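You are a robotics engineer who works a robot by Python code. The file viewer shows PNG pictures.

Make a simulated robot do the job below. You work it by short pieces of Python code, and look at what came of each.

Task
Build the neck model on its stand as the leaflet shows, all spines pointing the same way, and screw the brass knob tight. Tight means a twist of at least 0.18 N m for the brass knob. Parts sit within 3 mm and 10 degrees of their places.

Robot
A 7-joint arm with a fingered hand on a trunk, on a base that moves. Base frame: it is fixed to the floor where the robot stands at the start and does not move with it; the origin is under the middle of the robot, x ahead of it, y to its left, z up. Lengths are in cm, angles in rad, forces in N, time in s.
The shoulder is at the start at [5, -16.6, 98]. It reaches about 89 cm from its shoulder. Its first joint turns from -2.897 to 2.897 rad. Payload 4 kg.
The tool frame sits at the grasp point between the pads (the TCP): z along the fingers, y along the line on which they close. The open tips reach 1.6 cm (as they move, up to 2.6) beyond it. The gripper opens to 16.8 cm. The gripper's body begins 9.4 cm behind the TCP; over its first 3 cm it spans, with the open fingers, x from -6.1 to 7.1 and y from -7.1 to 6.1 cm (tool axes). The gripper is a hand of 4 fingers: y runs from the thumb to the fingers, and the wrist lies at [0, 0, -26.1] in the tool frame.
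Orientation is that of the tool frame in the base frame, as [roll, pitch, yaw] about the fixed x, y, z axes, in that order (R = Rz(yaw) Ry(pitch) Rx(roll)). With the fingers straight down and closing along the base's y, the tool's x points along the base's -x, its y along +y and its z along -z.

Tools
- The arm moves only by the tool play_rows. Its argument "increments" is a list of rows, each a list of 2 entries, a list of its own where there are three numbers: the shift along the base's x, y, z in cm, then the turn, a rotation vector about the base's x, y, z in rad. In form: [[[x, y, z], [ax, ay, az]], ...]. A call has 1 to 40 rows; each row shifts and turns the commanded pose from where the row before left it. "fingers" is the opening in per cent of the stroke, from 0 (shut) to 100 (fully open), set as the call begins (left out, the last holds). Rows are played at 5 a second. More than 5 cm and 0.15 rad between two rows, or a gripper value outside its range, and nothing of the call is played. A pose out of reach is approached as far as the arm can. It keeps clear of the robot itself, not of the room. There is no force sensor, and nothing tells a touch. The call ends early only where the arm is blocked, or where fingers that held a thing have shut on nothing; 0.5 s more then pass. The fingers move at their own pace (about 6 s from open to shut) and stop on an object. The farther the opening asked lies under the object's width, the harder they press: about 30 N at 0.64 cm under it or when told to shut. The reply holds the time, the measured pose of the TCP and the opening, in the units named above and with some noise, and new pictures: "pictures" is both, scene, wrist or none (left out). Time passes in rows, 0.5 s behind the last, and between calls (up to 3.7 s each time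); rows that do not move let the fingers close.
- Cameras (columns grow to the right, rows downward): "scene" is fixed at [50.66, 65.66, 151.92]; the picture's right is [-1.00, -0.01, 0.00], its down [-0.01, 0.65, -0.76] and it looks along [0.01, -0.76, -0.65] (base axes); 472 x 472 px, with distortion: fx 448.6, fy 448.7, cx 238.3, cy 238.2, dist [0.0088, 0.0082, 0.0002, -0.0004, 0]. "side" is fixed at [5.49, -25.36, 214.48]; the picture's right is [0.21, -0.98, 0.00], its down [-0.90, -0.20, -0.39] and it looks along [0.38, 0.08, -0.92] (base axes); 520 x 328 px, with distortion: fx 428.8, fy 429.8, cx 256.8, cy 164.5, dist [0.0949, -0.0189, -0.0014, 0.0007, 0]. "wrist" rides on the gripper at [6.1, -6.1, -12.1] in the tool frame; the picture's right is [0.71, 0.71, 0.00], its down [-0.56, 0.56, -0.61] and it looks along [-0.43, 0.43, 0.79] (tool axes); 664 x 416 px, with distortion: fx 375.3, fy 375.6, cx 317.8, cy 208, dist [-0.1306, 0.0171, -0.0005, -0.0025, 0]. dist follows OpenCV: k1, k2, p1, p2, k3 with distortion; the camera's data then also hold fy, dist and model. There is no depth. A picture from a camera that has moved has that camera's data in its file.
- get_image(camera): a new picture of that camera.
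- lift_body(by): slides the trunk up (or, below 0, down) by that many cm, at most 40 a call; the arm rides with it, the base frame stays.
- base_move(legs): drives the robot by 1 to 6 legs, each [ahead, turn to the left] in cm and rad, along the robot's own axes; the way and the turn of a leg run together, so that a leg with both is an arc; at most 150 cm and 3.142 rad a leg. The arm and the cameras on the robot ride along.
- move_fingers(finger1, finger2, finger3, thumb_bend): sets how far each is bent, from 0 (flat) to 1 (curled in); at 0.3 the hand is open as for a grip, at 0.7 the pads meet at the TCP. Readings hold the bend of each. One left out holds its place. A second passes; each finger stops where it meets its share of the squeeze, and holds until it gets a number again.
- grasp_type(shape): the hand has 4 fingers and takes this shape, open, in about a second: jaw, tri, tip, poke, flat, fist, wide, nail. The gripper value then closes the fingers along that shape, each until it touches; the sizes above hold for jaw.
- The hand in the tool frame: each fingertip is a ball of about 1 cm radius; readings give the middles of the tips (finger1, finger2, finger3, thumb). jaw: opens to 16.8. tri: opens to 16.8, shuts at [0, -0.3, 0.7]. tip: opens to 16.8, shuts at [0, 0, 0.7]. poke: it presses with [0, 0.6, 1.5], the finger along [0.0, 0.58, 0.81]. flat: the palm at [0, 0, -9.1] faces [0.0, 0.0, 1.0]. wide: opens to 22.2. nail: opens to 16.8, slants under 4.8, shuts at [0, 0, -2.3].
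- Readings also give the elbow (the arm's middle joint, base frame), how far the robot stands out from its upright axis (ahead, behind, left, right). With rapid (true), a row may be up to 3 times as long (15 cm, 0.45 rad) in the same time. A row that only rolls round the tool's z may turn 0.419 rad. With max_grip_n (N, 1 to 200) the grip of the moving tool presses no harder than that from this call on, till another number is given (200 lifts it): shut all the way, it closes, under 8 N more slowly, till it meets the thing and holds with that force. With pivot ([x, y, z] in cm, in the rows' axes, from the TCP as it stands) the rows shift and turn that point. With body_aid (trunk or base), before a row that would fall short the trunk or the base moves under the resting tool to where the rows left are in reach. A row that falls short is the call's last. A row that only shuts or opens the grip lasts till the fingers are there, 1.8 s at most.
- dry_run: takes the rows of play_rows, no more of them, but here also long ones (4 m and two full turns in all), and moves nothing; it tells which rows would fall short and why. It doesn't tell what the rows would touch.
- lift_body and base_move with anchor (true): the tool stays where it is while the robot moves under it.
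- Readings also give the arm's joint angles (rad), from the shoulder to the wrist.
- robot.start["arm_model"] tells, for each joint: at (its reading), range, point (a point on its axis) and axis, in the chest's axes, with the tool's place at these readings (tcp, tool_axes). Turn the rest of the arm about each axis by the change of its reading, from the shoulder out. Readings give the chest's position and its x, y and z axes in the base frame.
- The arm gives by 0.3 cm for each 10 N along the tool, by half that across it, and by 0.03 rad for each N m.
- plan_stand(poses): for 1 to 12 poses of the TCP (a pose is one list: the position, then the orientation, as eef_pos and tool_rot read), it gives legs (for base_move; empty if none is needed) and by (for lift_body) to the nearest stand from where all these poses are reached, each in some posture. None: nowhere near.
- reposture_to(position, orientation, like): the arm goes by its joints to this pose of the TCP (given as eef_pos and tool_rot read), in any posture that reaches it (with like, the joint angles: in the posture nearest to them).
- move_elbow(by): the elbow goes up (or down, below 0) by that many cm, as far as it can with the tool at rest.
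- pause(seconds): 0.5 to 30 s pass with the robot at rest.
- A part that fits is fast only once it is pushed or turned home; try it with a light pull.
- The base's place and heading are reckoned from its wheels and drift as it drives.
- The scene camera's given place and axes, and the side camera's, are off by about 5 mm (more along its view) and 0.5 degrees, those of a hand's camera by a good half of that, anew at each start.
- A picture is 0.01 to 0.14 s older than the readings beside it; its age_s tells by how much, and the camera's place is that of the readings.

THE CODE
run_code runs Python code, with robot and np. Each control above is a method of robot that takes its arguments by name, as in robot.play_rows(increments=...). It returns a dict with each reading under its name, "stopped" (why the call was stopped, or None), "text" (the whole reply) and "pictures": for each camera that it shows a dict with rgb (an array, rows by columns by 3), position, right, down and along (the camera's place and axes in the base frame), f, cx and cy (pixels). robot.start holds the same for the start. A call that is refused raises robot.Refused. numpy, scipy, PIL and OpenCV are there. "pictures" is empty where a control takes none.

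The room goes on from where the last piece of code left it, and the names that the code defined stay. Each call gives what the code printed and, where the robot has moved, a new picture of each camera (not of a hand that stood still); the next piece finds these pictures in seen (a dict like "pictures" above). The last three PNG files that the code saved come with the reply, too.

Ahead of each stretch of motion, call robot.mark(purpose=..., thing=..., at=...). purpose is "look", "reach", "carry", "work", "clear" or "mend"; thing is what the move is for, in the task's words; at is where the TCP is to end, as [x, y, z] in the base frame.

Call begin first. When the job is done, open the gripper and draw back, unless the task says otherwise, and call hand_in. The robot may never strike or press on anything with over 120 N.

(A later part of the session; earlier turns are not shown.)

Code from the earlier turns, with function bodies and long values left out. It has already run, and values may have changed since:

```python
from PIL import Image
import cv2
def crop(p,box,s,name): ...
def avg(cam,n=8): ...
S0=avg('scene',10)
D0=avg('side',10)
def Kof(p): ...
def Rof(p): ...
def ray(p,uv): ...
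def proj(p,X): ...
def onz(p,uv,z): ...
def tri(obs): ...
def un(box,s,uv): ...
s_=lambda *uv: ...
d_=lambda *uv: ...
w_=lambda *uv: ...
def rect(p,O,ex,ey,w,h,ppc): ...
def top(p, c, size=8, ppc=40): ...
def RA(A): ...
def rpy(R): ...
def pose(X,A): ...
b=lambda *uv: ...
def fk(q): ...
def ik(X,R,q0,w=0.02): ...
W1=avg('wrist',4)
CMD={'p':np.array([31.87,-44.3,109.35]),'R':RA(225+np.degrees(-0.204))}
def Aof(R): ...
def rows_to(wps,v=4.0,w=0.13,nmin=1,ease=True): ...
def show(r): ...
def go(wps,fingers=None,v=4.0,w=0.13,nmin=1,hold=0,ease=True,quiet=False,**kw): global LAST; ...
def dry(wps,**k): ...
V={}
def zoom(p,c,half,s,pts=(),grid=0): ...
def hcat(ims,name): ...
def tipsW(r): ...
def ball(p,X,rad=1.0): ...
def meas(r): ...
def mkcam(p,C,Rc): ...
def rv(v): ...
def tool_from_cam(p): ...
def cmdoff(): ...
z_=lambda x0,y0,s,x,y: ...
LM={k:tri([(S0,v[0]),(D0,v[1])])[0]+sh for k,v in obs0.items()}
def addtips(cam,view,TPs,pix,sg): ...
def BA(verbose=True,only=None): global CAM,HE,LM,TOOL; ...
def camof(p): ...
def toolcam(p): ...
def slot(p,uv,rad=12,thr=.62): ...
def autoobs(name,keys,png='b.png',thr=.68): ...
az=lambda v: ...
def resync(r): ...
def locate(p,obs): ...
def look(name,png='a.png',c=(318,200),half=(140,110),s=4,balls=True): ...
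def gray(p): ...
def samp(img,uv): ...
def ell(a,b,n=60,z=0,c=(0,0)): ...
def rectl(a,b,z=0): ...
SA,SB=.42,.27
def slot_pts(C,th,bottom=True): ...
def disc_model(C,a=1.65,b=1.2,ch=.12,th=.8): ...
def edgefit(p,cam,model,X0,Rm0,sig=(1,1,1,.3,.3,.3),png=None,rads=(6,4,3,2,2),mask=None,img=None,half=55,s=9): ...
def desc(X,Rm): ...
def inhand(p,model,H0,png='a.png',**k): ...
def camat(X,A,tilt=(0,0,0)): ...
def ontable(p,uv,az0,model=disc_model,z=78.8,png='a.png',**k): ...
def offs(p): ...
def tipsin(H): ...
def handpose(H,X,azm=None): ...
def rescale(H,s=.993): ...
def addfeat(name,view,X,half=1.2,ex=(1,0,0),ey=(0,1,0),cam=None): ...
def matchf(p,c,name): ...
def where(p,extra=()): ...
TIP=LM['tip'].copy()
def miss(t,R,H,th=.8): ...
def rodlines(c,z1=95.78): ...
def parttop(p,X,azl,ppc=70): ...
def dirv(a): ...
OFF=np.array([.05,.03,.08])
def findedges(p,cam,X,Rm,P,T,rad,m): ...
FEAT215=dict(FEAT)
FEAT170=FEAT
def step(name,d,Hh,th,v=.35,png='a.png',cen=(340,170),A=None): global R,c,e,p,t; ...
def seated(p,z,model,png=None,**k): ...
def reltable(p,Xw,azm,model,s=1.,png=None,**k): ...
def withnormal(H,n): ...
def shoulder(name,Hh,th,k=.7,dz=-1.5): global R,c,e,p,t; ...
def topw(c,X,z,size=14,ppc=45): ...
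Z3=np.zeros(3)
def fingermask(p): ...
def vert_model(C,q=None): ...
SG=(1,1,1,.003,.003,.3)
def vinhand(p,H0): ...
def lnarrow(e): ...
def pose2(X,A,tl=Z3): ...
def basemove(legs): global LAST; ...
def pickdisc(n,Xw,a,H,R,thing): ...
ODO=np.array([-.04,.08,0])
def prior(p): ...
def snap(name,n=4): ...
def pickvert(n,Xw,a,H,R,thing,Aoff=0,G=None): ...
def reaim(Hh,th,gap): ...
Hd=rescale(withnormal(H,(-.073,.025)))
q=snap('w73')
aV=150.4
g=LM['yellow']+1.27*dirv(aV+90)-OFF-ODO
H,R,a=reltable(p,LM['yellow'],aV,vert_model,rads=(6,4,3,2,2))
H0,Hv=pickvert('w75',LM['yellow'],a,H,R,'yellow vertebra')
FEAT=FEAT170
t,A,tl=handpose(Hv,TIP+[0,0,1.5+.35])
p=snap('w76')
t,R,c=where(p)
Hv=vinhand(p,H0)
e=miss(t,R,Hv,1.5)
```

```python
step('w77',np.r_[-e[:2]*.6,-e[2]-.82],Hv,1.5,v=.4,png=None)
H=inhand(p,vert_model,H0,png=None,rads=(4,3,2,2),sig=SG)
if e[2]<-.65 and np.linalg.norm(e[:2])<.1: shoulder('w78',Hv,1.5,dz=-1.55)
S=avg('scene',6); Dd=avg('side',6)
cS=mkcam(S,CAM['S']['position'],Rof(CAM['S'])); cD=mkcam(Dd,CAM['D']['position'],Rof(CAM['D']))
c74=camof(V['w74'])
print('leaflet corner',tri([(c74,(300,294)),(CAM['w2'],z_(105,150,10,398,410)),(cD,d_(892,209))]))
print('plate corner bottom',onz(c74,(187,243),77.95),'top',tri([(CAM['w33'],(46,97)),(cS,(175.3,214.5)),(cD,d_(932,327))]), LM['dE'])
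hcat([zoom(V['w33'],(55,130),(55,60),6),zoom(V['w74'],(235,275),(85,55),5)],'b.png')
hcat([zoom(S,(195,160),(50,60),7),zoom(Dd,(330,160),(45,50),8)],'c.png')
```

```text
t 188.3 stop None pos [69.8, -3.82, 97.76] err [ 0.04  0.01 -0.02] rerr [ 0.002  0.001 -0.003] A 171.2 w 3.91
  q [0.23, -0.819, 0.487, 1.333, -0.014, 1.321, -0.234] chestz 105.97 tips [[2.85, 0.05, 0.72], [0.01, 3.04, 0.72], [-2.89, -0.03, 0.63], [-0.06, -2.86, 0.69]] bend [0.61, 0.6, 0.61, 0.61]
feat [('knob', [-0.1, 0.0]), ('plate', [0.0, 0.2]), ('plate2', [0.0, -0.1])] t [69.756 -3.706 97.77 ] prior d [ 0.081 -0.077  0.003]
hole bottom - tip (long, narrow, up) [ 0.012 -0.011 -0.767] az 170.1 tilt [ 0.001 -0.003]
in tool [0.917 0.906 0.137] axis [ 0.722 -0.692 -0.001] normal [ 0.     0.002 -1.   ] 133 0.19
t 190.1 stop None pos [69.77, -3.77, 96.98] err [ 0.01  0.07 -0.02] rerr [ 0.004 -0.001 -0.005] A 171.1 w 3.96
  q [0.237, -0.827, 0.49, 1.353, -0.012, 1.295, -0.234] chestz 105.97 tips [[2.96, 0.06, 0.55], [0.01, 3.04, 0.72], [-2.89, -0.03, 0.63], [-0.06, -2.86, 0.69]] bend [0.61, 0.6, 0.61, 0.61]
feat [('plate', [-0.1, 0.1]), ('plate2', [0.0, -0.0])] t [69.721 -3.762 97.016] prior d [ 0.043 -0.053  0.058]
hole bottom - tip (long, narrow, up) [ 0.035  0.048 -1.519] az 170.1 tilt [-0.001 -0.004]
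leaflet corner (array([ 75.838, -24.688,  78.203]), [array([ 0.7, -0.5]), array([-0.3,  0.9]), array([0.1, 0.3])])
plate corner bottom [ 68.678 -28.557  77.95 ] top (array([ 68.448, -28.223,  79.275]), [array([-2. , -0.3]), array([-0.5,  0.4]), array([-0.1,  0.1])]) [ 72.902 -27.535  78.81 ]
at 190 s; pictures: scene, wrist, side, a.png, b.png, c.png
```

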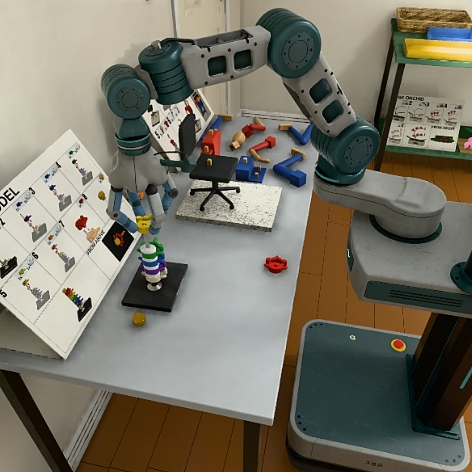

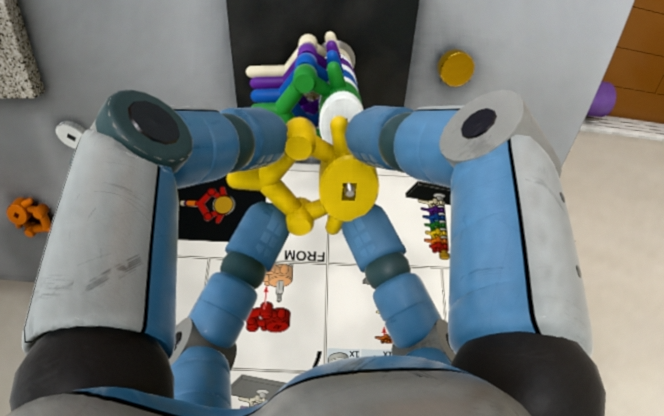

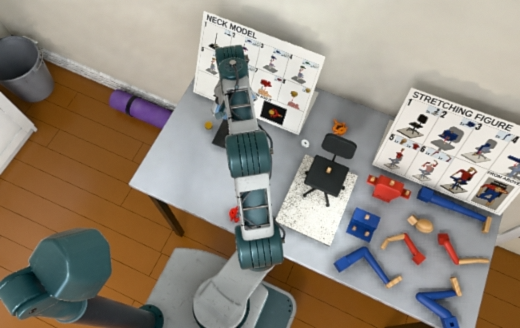

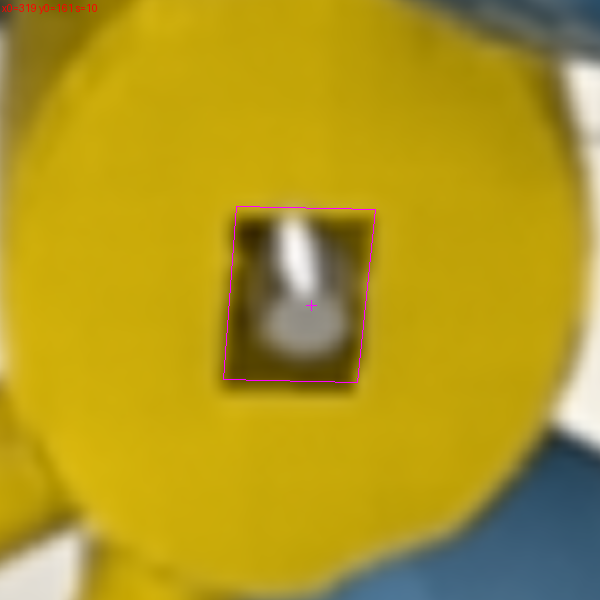

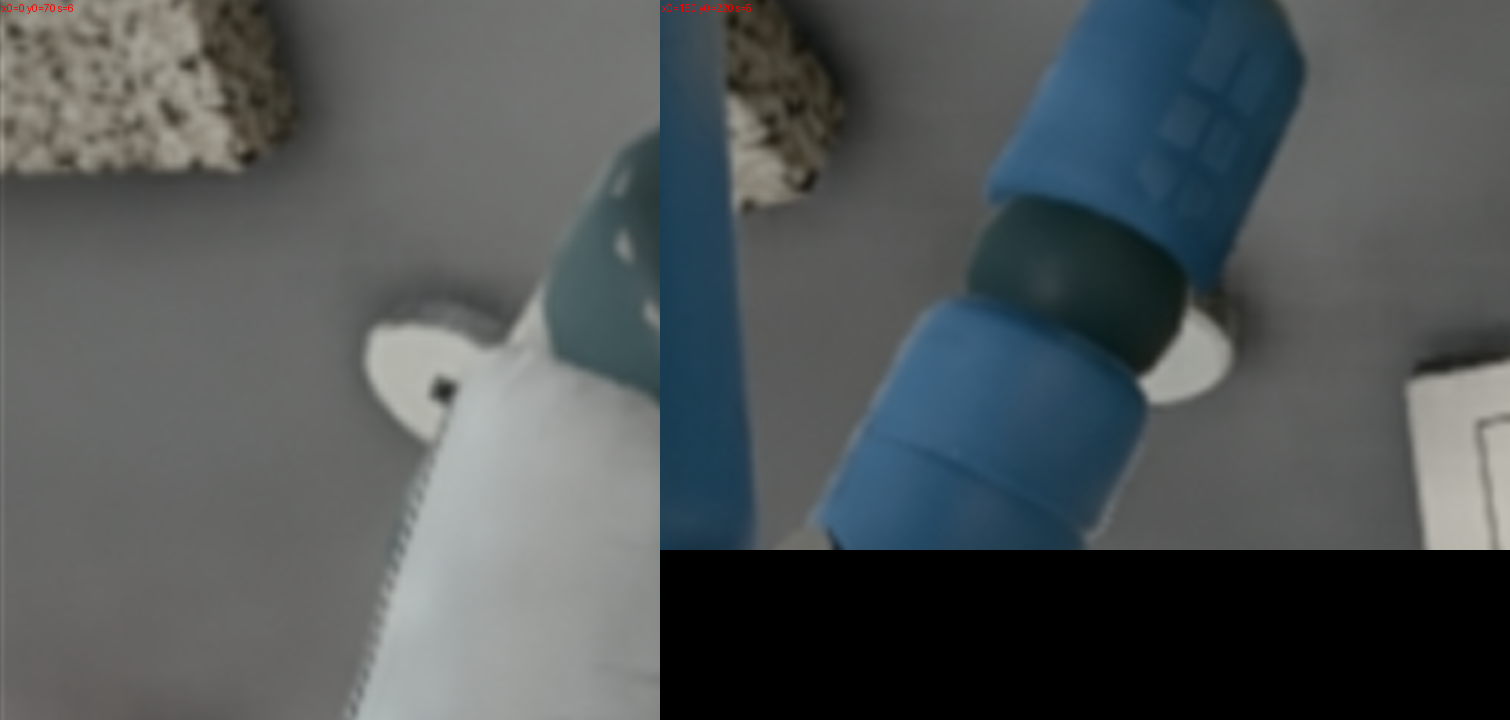

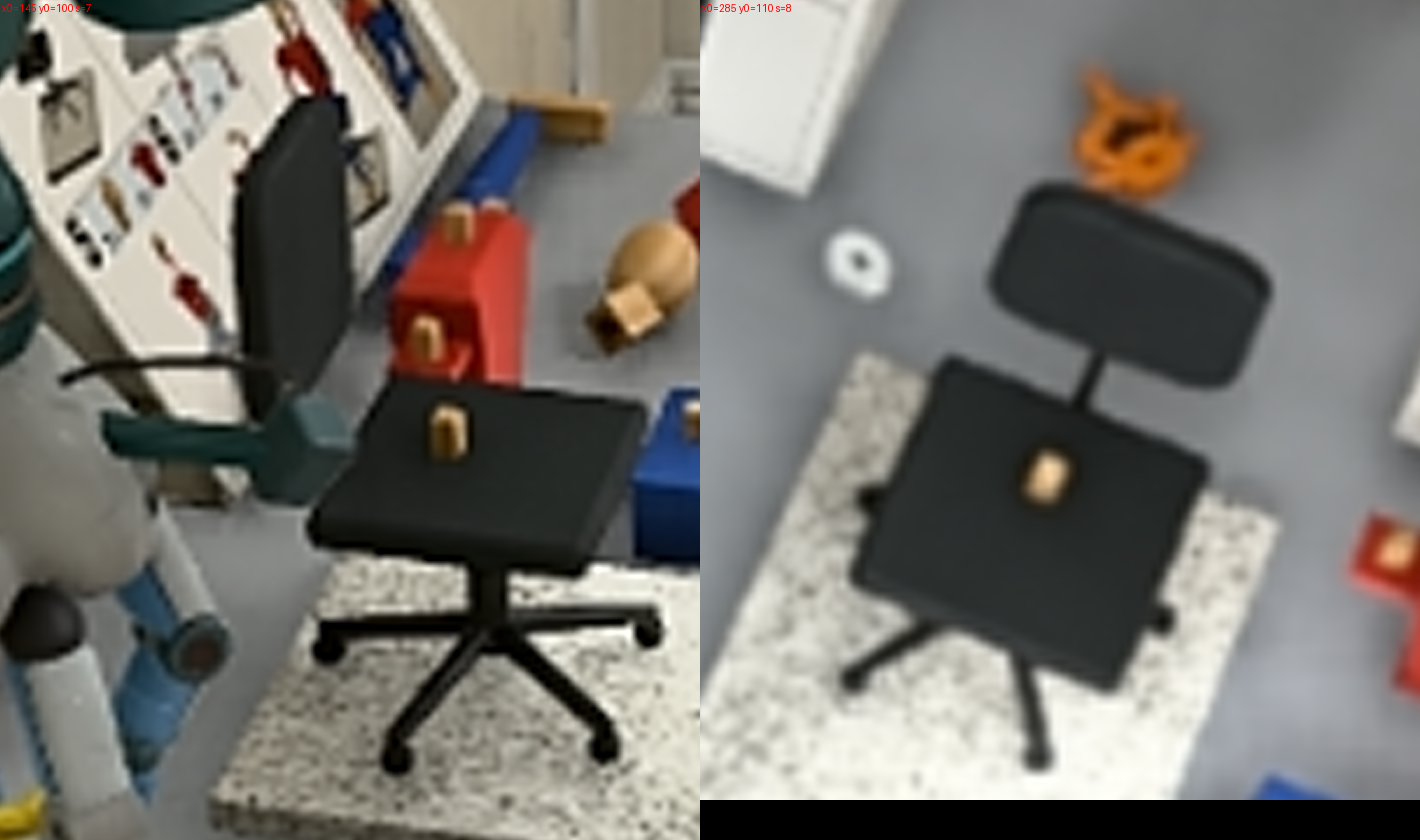

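```python
r=go([(np.r_[CMD['p'][:2],92.48],CMD['A'])],v=1.3)
robot.mark(purpose='clear',thing='yellow vertebra',at=[69.7,-3.7,100])
r=go([(CMD['p'],CMD['A'])],fingers=36,max_grip_n=200,quiet=True)
q=snap('w79'); seated(q,92.15,vert_model,rads=(4,3,2,2))
sS=lambda *u:z_(145,100,7,*u); sD=lambda x,y:z_(285,110,8,x-700,y)
seat=[tri([(cS,sS(*a_)),(cD,sD(*b_))])[0] for a_,b_ in (((305,518),(945,355)),((583,545),(851,572)),((648,400),(1112,685)),((392,380),(1212,462)))]
print(np.array(seat)); SC=np.mean(seat,0); ex_=dirv(-12); ey_=dirv(78)
def backbox(x0,x1,z0,z1,th=1.6,w=5.1):
    L=[]
    for dx in (0,th):
        L.append(np.array([np.r_[(SC+ex_*(x+dx)+ey_*y)[:2],z] for x,y,z in ((x0,-w,z0),(x0,w,z0),(x1,w,z1),(x1,-w,z1),(x0,-w,z0))]))
    return L
B=backbox(5.2,6.2,93,103.3); print(B[1])
hcat([zoom(S0,(190,145),(25,40),8,[proj(CAM['S'],b_) for b_ in B]),zoom(D0,(340,148),(28,28),8,[proj(CAM['D'],b_) for b_ in B]),zoom(W1,(230,335),(50,70),4,[proj(CAM['w1'],b_) for b_ in B])],'a.png')
```

```text
t 191.8 stop None pos [69.83, -3.71, 92.6] err [0.07 0.13 0.12] rerr [ 0.002  0.003 -0.002] A 171.2 w 3.91
  q [0.257, -0.852, 0.545, 1.429, -0.009, 1.168, -0.234] chestz 105.97 tips [[2.96, 0.06, 0.55], [0.01, 3.04, 0.72], [-2.89, -0.03, 0.63], [-0.06, -2.86, 0.69]] bend [0.61, 0.6, 0.61, 0.61]
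seat X [70.052 -2.36  92.243] az 170.3 normal [ 0.001 -0.047] expected 92.15 135 0.21
[[ 64.207 -31.353  90.054]
 [ 54.11  -29.318  90.319]
 [ 51.852 -39.764  90.168]
 [ 61.978 -42.259  89.591]]
[[ 63.628 -42.076  93.   ]
 [ 65.748 -32.099  93.   ]
 [ 66.727 -32.307 103.3  ]
 [ 64.606 -42.284 103.3  ]
 [ 63.628 -42.076  93.   ]]
at 193 s; pictures: scene, wrist, side, a.png
```

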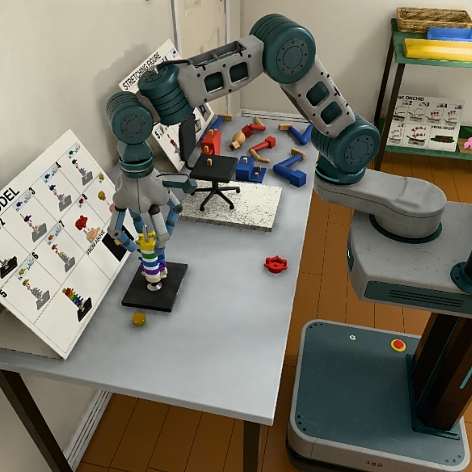

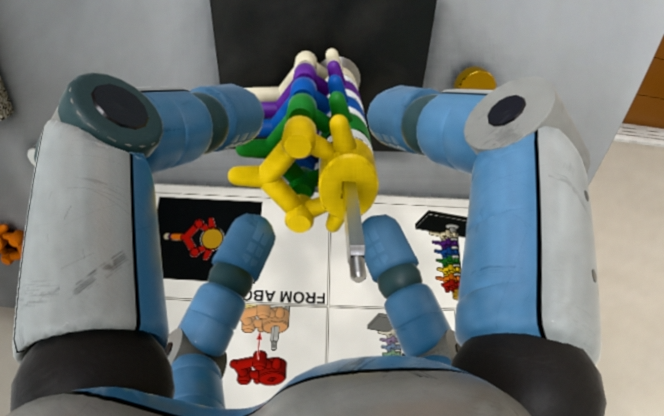

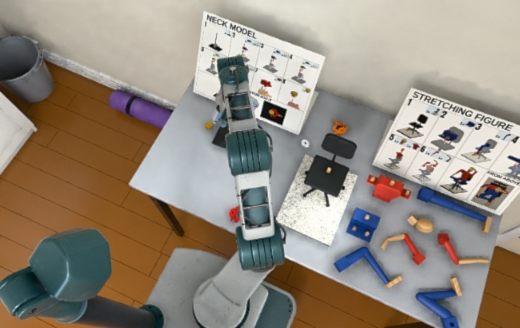

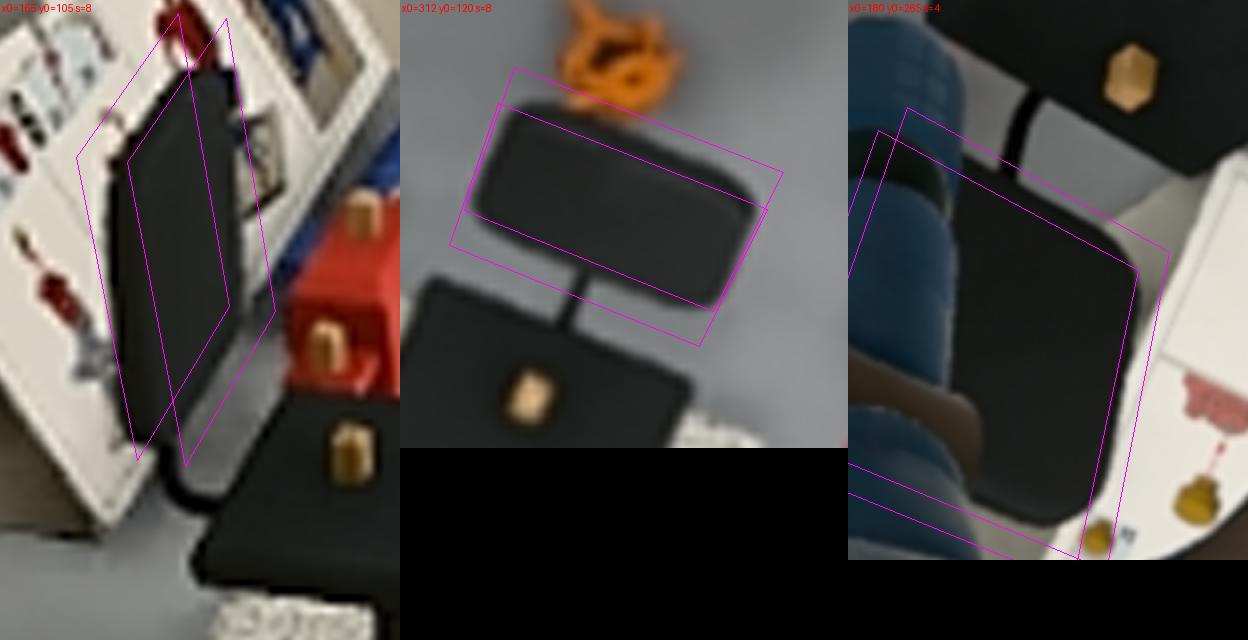

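```python
X,Rm,i=edgefit(V['w2'],CAM['w2'],disc_model,LM['dE'],rv([0,0,np.radians(48)]),sig=(.03,.03,.01,.0005,.0005,.3),rads=(2,1.5,1.5)); print(desc(X,Rm),i['med'])
g=LM['dE']-OFF-ODO
wps=[(np.r_[CMD['p'][:2],98.3],170),([69.8,-6,100.3],164),([71.5,-20,96],145),(np.r_[g[:2]+[0,.8],88],134),(np.r_[g[:2],82.3],132)]
rows,Q=rows_to(wps+[(np.r_[g[:2],79.7],132)],v=3); txt=robot.dry_run(increments=rows)['text']; print(txt)
if txt.startswith('every'):
    robot.mark(purpose='reach',thing='fifth white disc',at=[float(g[0]),float(g[1]),79.8])
    r=go(wps,fingers=23,v=3,max_grip_n=3)
    p=snap('w80');p['contact']=True; H,R,a=reltable(p,LM['dE'],az(Rm[:,0]),disc_model,.993)
    zoom(p,(318,170),(160,150),3).save('a.png')
```

```text
X [ 72.891 -27.548  78.808] az 45.3 normal [0. 0.] 0.2
every row is in reach
fingertips at the last pose, as now bent (base frame): [[73.1, -23.6, 79.0], [76.9, -27.8, 79.0], [72.7, -31.6, 79.0], [68.9, -27.4, 79.0]]
t 196.7 stop None pos [72.88, -27.64, 82.18] err [-0.01  0.   -0.12] rerr [ 0.001 -0.002  0.002] A 132.1 w 3.79
  q [0.51, -0.637, 0.784, 1.401, -0.007, 0.955, -0.019] chestz 105.94 tips [[2.97, -0.01, 0.58], [0.0, 2.86, 0.68], [-2.97, 0.05, 0.65], [0.01, -2.94, 0.72]] bend [0.61, 0.61, 0.61, 0.61]
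in tool [0.079 0.01  3.371] world [ 72.87  -27.483  78.826] az 45.3 [0. 0.] 124 0.11
at 197 s; pictures: scene, wrist, side, a.png
```

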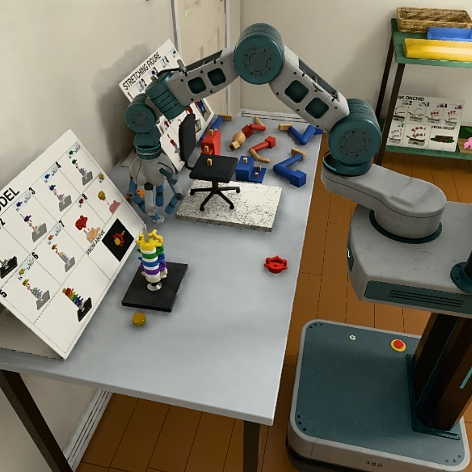

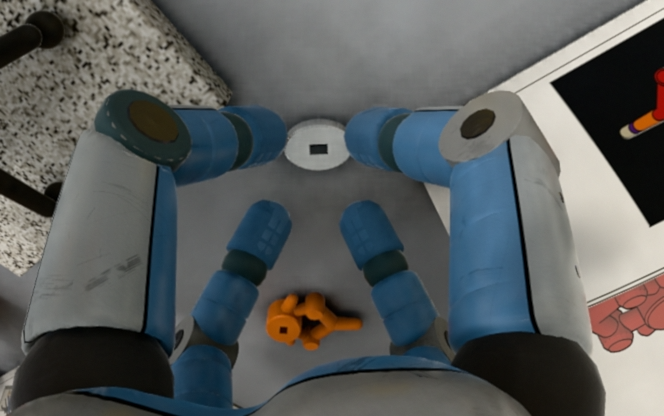

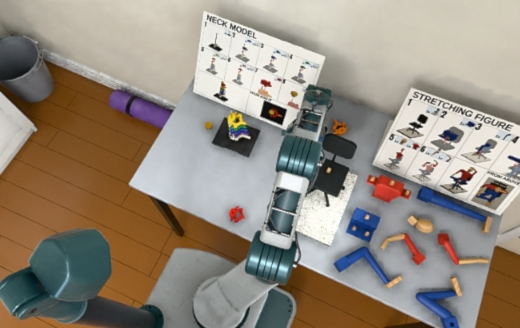

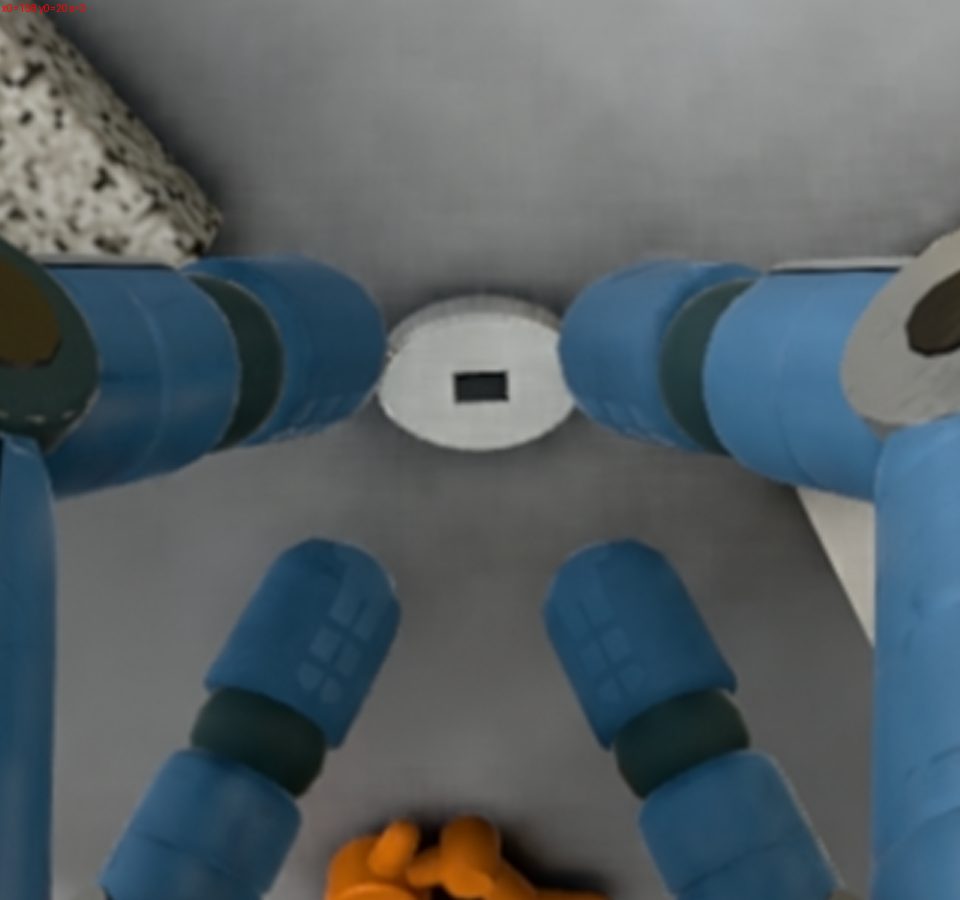

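```python
d=R@(H[0]-[0,0,.95])
r=go([(CMD['p']+d,133.5)],v=1.1)
r=go([(CMD['p'],133.5)],fingers=12,hold=1,max_grip_n=3)
p=snap('w81')
robot.mark(purpose='work',thing='fifth white disc',at=[47,-17,79.8])
z=CMD['p'][2]
r=go([([72,-24.8,z],135),([69.8,-21.7,z-.02],140)],v=1.4)
q=snap('w82'); hcat([zoom(p,(318,180),(70,70),4),zoom(q,(318,180),(70,70),4)],'a.png')
```

```text
t 197.9 stop None pos [72.93, -27.44, 79.83] err [ 0.02  0.12 -0.05] rerr [ 0.004 -0.002 -0.003] A 133.4 w 3.79
  q [0.506, -0.637, 0.834, 1.405, -0.005, 0.901, -0.04] chestz 105.95 tips [[2.97, -0.01, 0.58], [0.0, 2.86, 0.68], [-2.97, 0.05, 0.65], [0.01, -2.94, 0.72]] bend [0.61, 0.61, 0.61, 0.61]
t 199.2 stop None pos [73.05, -27.57, 79.88] err [ 0.14 -0.01  0.  ] rerr [ 0.004 -0.004 -0.003] A 133.3 w 2.32
  q [0.506, -0.637, 0.833, 1.405, -0.005, 0.901, -0.04] chestz 105.95 tips [[2.09, -0.03, 0.57], [0.05, 1.91, 0.61], [-2.05, -0.01, 0.63], [-0.05, -1.83, 0.71]] bend [0.65, 0.66, 0.65, 0.65]
t 201.0 stop None pos [69.9, -21.62, 79.96] err [0.1  0.08 0.1 ] rerr [-0.002 -0.007 -0.002] A 139.9 w 2.26
  q [0.508, -0.773, 0.721, 1.611, 0.003, 0.801, -0.024] chestz 105.94 tips [[2.02, 0.0, 0.52], [0.05, 1.91, 0.61], [-1.99, 0.03, 0.63], [0.0, -1.85, 0.63]] bend [0.65, 0.66, 0.66, 0.65]
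at 201 s; pictures: scene, wrist, side, a.png
```

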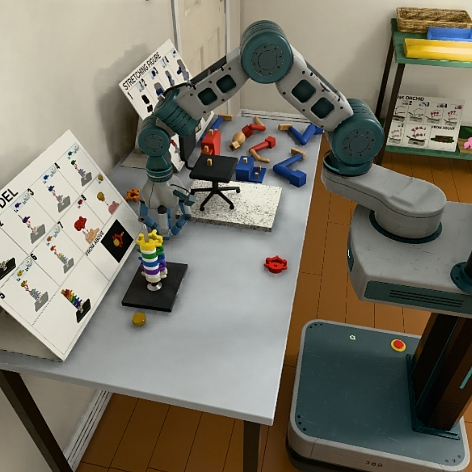

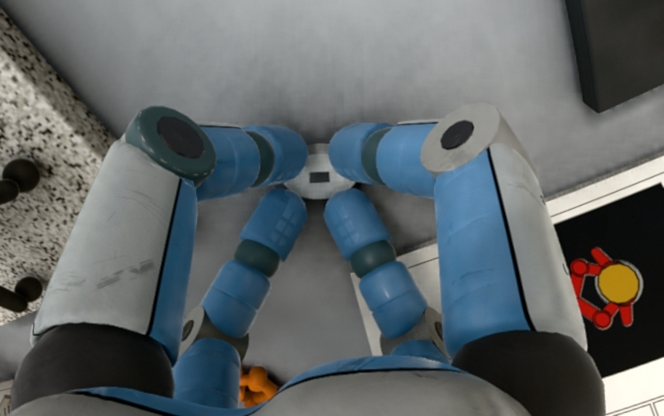

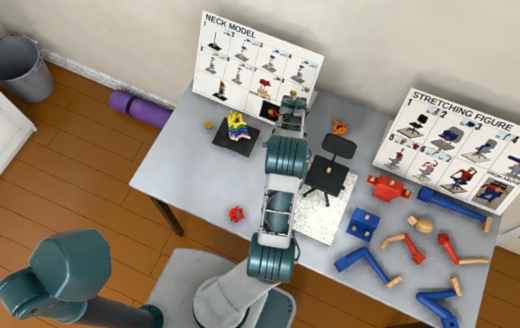

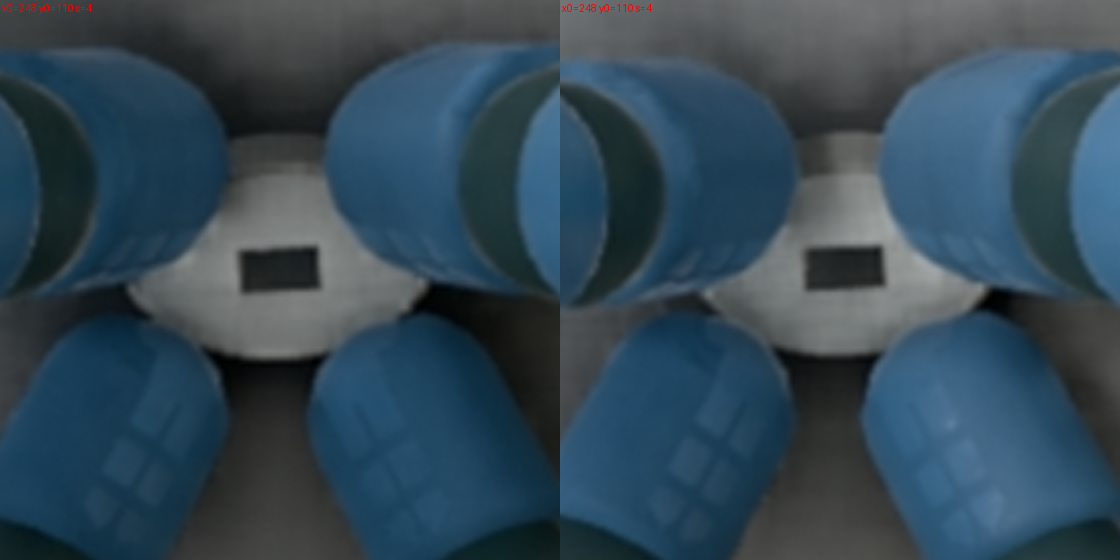

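```python
S2=avg('scene',6); D2=avg('side',6)
def cmp2(a_,b_,c,h,s):
    A_=np.array(zoom(a_,c,h,s).convert('L')).astype(float);B_=np.array(zoom(b_,c,h,s).convert('L')).astype(float);B_*=A_.mean()/B_.mean()
    return Image.fromarray(np.clip(np.dstack([A_,B_,B_]),0,255).astype(np.uint8))
hcat([cmp2(S0,S2,(95,250),(95,125),3),cmp2(D0,D2,(260,85),(80,80),5)],'a.png')
c=camof(V['w82']); print(onz(c,(349,272),78.2))
for cam,a_,b_,pts in (('S',S0,S2,[((66,352),79),((70,135),103)]),('D',D0,D2,[((198,88),79),((207,16),103),((320,60),103)])):
    for uv,z in pts:
        x0,y0=uv; f=lambda q:gray(q)[y0-12:y0+12,x0-12:x0+12].astype(np.float32)
        W=np.eye(2,3,dtype=np.float32); cv2.findTransformECC(f(a_),f(b_),W,cv2.MOTION_TRANSLATION); print(cam,uv,onz(CAM[cam],np.array(uv)+W[:,2],z)-onz(CAM[cam],uv,z))
```

```text
[ 75.951 -24.476  78.2  ]
S (66, 352) [0.225 0.375 0.   ]
S (70, 135) [0.159 0.171 0.   ]
D (198, 88) [0.303 0.362 0.   ]
D (207, 16) [0.17  0.323 0.   ]
D (320, 60) [0.211 0.398 0.   ]
at 201 s; pictures: a.png
```

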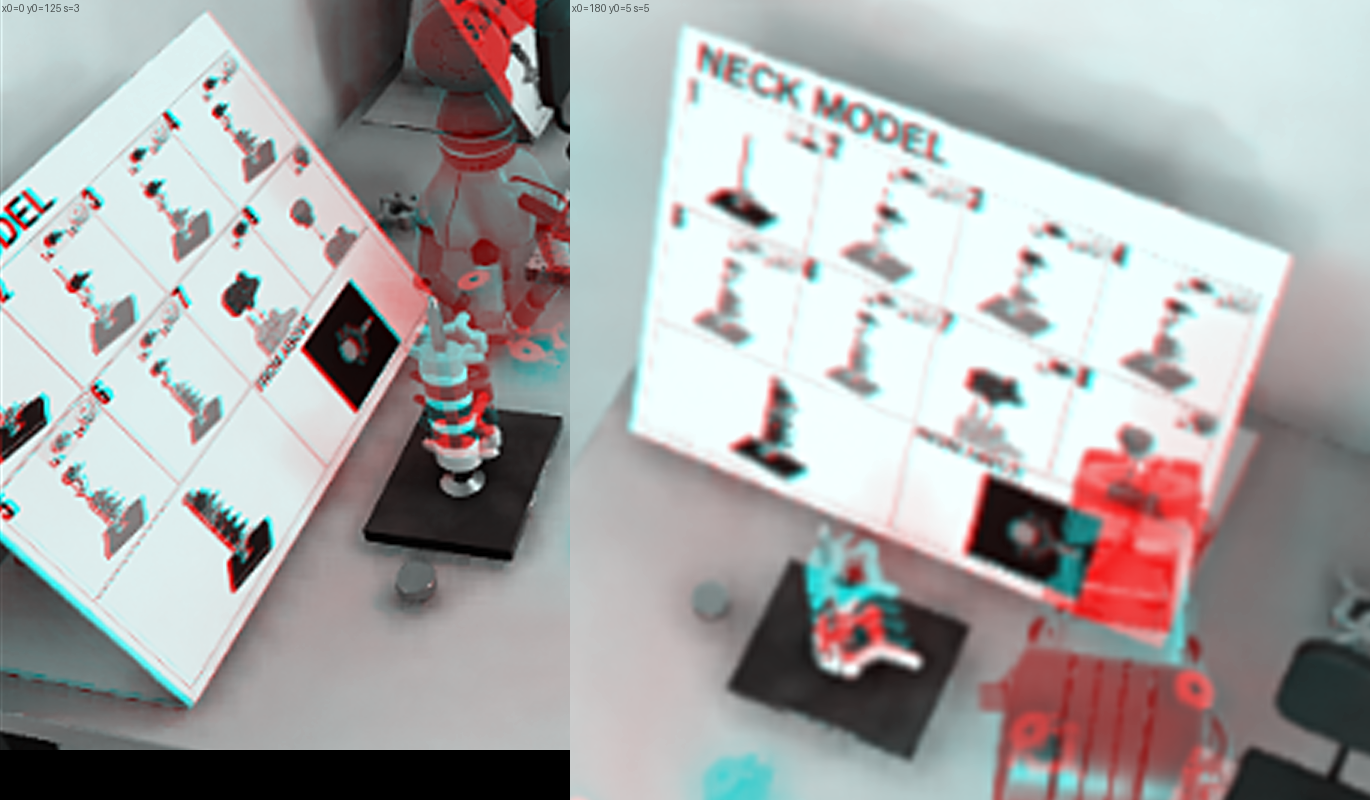

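```python
wps=[([62,-19,79.8],180),([47,-17.3,79.72],258)]
tl=dirv(168+90)*.06
rows,Q=rows_to(wps+[([47,-17.3,83],240),([47,-17.3,76.9],213,tl)],v=3,w=.14); txt=robot.dry_run(increments=rows)['text']; print(txt)
if txt.startswith('every'):
    r=go(wps,v=1.6,w=.14)
    q=snap('w83'); zoom(q,(318,180),(70,70),4).save('a.png')
```

```text
every row is in reach
fingertips at the last pose, as now bent (base frame): [[45.1, -16.9, 76.3], [47.5, -15.4, 76.3], [48.9, -17.7, 76.4], [46.7, -19.0, 76.3]]
t 204.8 stop None pos [47.01, -17.3, 79.95] err [0.01 0.   0.23] rerr [-0.001 -0.005  0.004] A 258.2 w 2.22
  q [0.848, -1.457, 0.293, 2.388, 0.002, 0.457, -1.747] chestz 106.06 tips [[2.02, 0.0, 0.52], [0.05, 1.83, 0.62], [-1.95, 0.04, 0.55], [0.0, -1.85, 0.63]] bend [0.66, 0.66, 0.66, 0.65]
at 205 s; pictures: scene, wrist, side, a.png
```

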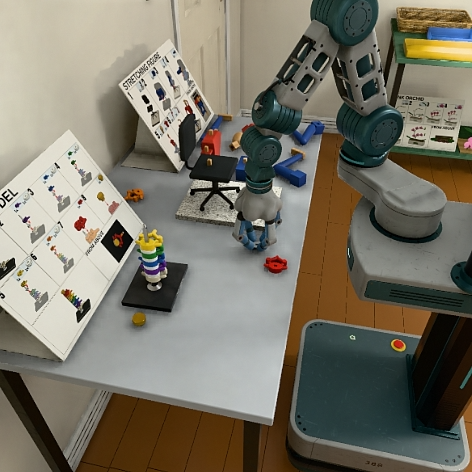

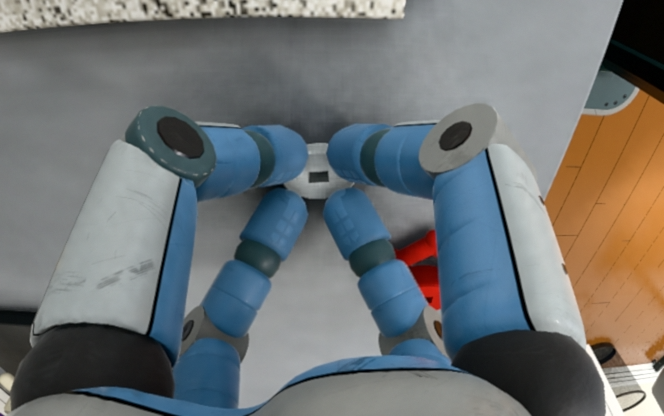

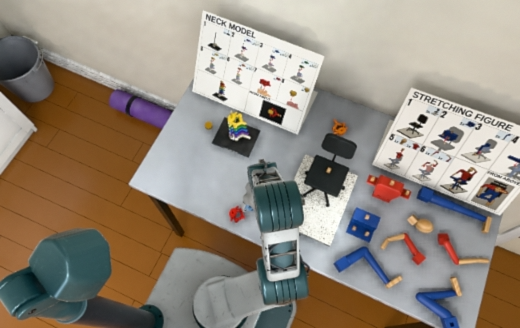

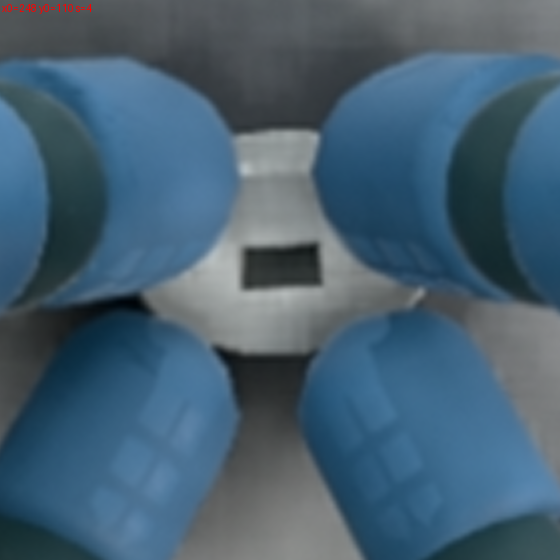

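```python
robot.mark(purpose='reach',thing='fifth white disc',at=[47,-17.3,77])
r=go([([47,-17.3,80.0],258)],fingers=26,max_grip_n=200,nmin=2,quiet=True)
r=go([([47,-17.3,81.6],255),([47,-17.3,83],215)],v=1.5,w=.14,quiet=True)
r=robot.grasp_type(shape='nail'); LAST=r
p=snap('w84'); X,a=ontable(p,slot(p,proj(camof(p),[47,-17.2,78.8]),20,.68),170,png=None)
tl=dirv(a+90)*.06; a%=360
r=go([([47,-17.3,82.5],a+45,tl)],fingers=20,nmin=18,quiet=True)
r=go([(np.r_[X[:2],79.4],a+45,tl)],v=1.2)
p=snap('w85'); H,R,a=reltable(p,np.r_[X[:2],78.8],a,disc_model,.993); zoom(p,(318,190),(90,80),4).save('a.png')
```

```text
X [ 46.862 -17.125  78.703] az 173.6 normal [0.027 0.002] 155 0.11
t 213.8 stop None pos [46.95, -17.01, 79.4] err [0.09 0.11 0.  ] rerr [ 0.004  0.002 -0.001] A 218.6 w 3.36
  q [0.897, -1.55, 0.302, 2.41, 0.03, 0.377, -1.025] chestz 106.06 tips [[12.39, -0.01, -1.26], [0.07, 2.6, -2.28], [-12.37, -0.06, -1.29], [0.01, -2.58, -2.32]] bend [0.05, 0.69, 0.04, 0.45]
in tool [-0.006 -0.253  0.553] world [ 46.897 -17.174  78.811] az 173.2 [ 0. -0.] 128 0.12
at 214 s; pictures: scene, wrist, side, a.png
```

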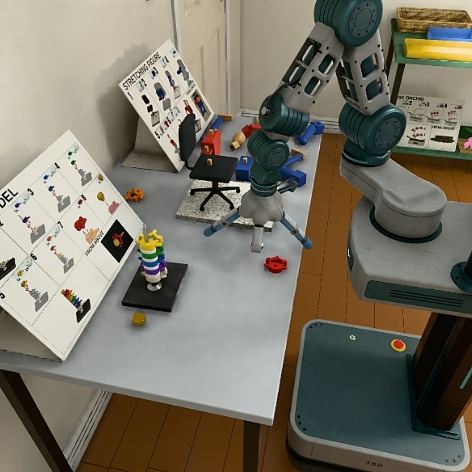

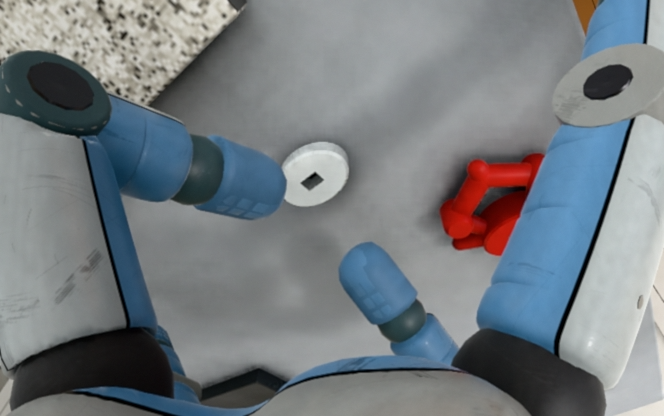

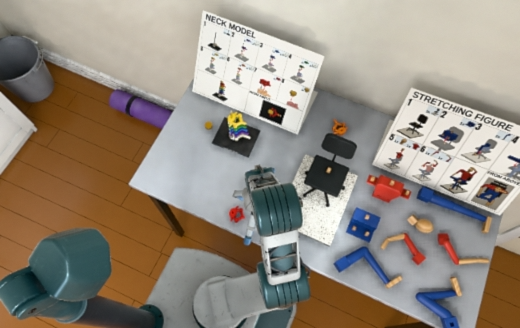

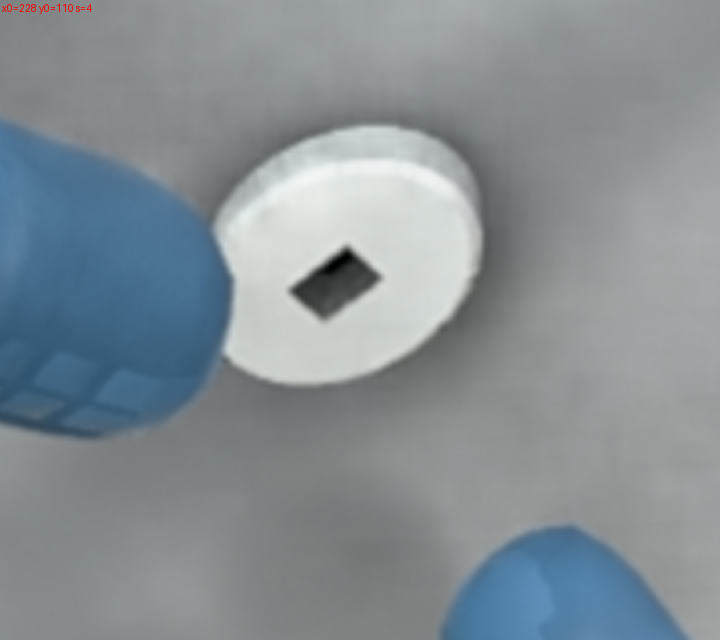

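```python
def pickdisc(n,Xw,a,H,R,thing,tl):
    d=R@(H[0]-[0,0,-1.76]); assert np.linalg.norm(d[:2])<.6
    go([(CMD['p']+d,a+45,tl)],v=.9)
    p=snap(n+'a'); p['contact']=True; H0,R,a=reltable(p,Xw,a,disc_model,.993)
    assert np.linalg.norm(H0[0][:2])<.25 and abs(H0[0][2]+1.78)<.13
    go([(CMD['p'],CMD['A'])],fingers=0,hold=1,max_grip_n=5)
    p=snap(n+'b'); H=inhand(p,disc_model,H0,png=None); tipsin(H)
    assert 1.3<LAST['grip_width']<1.9
    robot.mark(purpose='carry',thing=thing,at=[70,-2.4,91.4])
    go([(CMD['p']+[0,0,3],CMD['A'])],v=.8)
    p=snap(n+'c'); H=inhand(p,disc_model,H,png='a.png',s=5); tipsin(H)
    return H0,H
H0,H=pickdisc('w86',np.array([46.9,-17.17,78.8]),a,H,R,'fifth white disc',dirv(a+90)*.048)
assert abs(H[0][2]+1.57)<.12
FEAT=FEAT215
Hd=rescale(withnormal(H,(H[1][0,2],H[1][1,2]+.015)))
t,A,tl=handpose(Hd,TIP+[0,0,.8+.35]); t=t-OFF-ODO; print(t,A,tl)
r=go([([48,-16.5,92],218),([56,-11,99.3],217),(t+[-.6,-.35,2.6],A,tl),(t,A,tl)],v=3.6)
p=snap('w87'); t,R,c=where(p); H=inhand(p,disc_model,H,png=None); Hd=((Hd[0]+rescale(H)[0])/2,Hd[1]); e=miss(t,R,Hd); miss(t,R,rescale(H))
zoom(p,(318,160),(70,100),3,rodlines(c)).save('a.png')
```

```text
t 214.9 stop None pos [46.97, -17.23, 77.2] err [-0.    0.15  0.11] rerr [ 0.003 -0.     0.005] A 218.5 w 3.36
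  q [0.892, -1.525, 0.393, 2.398, 0.024, 0.305, -1.037] chestz 106.06 tips [[12.39, -0.01, -1.26], [0.07, 2.6, -2.28], [-12.37, -0.06, -1.29], [0.01, -2.58, -2.32]] bend [0.04, 0.69, 0.04, 0.45]
in tool [ 0.026  0.022 -1.733] world [ 46.821 -17.156  78.874] az 173.7 [0. 0.] 137 0.1
t 216.6 stop None pos [47.05, -17.31, 77.15] err [0.08 0.07 0.06] rerr [ 0.002 -0.003  0.006] A 218.6 w 1.55
  q [0.892, -1.529, 0.387, 2.402, 0.026, 0.305, -1.035] chestz 106.06 tips [[12.32, -0.01, -1.27], [0.03, 1.69, -2.43], [-11.88, 0.01, -0.9], [0.01, -1.71, -2.33]] bend [0.06, 0.74, 0.09, 0.53]
in tool [-0.022  0.053 -1.554] axis [ 0.998 -0.005 -0.057] normal [-0.057 -0.013 -0.998] 102 0.1
tips in part [array([12.305,  0.008, -0.989]), array([ 0.093, -1.648,  0.851]), array([-11.876,   0.107,   0.026]), array([0.085, 1.753, 0.795])]
t 218.3 stop None pos [47.13, -17.23, 80.09] err [0.16 0.15 0.  ] rerr [ 0.002 -0.002  0.004] A 218.5 w 1.5
  q [0.89, -1.525, 0.279, 2.405, 0.026, 0.412, -1.038] chestz 106.06 tips [[10.95, 0.05, -0.06], [0.05, 1.7, -2.28], [-10.93, -0.03, -0.06], [0.01, -1.75, -2.41]] bend [0.18, 0.74, 0.18, 0.53]
in tool [-0.02   0.059 -1.54 ] axis [ 0.998 -0.017 -0.062] normal [-0.061  0.011 -0.998] 98 0.11
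tips in part [array([10.857, -0.197, -2.149]), array([ 0.088, -1.634,  0.754]), array([-10.978,   0.263,  -0.809]), array([0.113, 1.817, 0.846])]
[70.106 -2.548 96.302] 214.34134816386995 [ 0.015 -0.065 -0.001]
t 221.8 stop None pos [70.24, -2.57, 96.27] err [ 0.13 -0.02 -0.03] rerr [-0.     0.004  0.005] A 214.6 w 1.43
  q [0.403, -1.068, 0.564, 1.265, 0.045, 1.251, -0.97] chestz 106.01 tips [[10.16, 0.01, 0.25], [0.05, 1.7, -2.28], [-10.19, 0.04, 0.31], [-0.02, -1.7, -2.28]] bend [0.24, 0.74, 0.23, 0.53]
feat [('c2', [-0.2, -0.2]), ('knob', [0.2, 0.2])] t [70.131 -2.415 96.269] prior d [-0.05  -0.012  0.011]
in tool [-0.012  0.017 -1.507] axis [ 0.998 -0.012 -0.064] normal [-0.065 -0.025 -0.998] 104 0.1
hole bottom - tip (long, narrow, up) [-0.012 -0.004  0.221] az 170.5 tilt [ 0.004 -0.   ]
hole bottom - tip (long, narrow, up) [-0.007 -0.025  0.205] az 170.2 tilt [-0.002 -0.051]
at 222 s; pictures: scene, wrist, side, a.png
```

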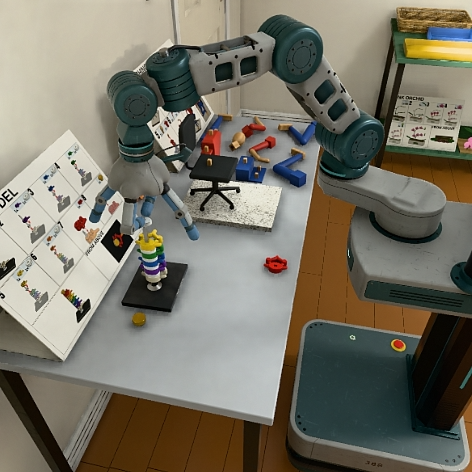

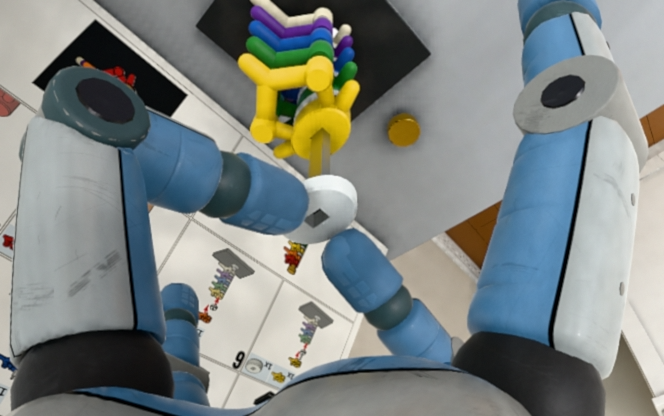

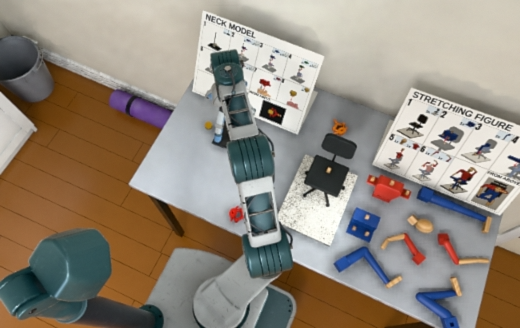

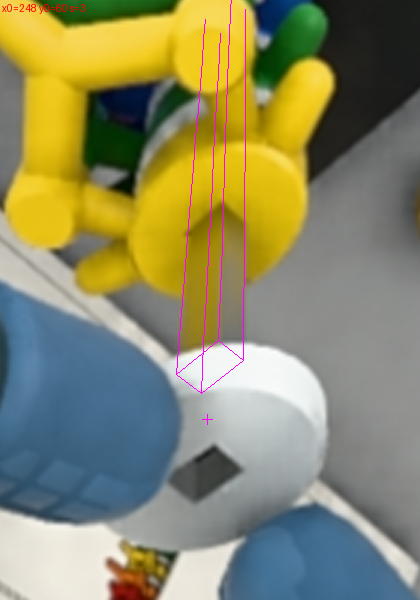

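```python
import inspect
robot.mark(purpose='carry',thing='fifth disc',at=[70.1,-2.55,91.5])
Hd=rescale(withnormal(H,(-.064,-.005)))
w=reaim(Hd,.8,-.8); print(w, CMD['p'])
go([w],v=.35)
p=snap('w88'); t,R,c=where(p); CAM['w88']=c; e=miss(t,R,Hd)
u=proj(toolcam(p),Hd[0])
hcat([zoom(p,(u[0]-10,u[1]-45),(75,95),4,rodlines(c)),zoom(p,u,(24,24),16,[proj(toolcam(p),Hd[0]+rectl(SA,SB)@Hd[1].T),proj(c,TIP)])],'a.png')
```

```text
(array([70.098, -2.58 , 95.298]), np.float64(214.48197361374056), array([-0.016, -0.062, -0.001])) [70.106 -2.548 96.302]
t 223.0 stop None pos [70.16, -2.53, 95.33] err [0.06 0.05 0.03] rerr [0.006 0.002 0.003] A 214.6 w 1.44
  q [0.393, -1.08, 0.576, 1.279, 0.113, 1.236, -1.014] chestz 106.01 tips [[10.16, 0.01, 0.25], [0.05, 1.75, -2.25], [-10.19, 0.04, 0.31], [0.0, -1.62, -2.43]] bend [0.24, 0.74, 0.23, 0.53]
feat [('c2', [-0.0, -0.0]), ('c4', [-0.1, -0.1]), ('knob', [0.1, 0.0])] t [70.066 -2.468 95.368] prior d [-0.044 -0.016  0.023]
hole bottom - tip (long, narrow, up) [ 0.051  0.035 -0.696] az 170.2 tilt [ 0.002 -0.007]
at 223 s; pictures: scene, wrist, side, a.png
```

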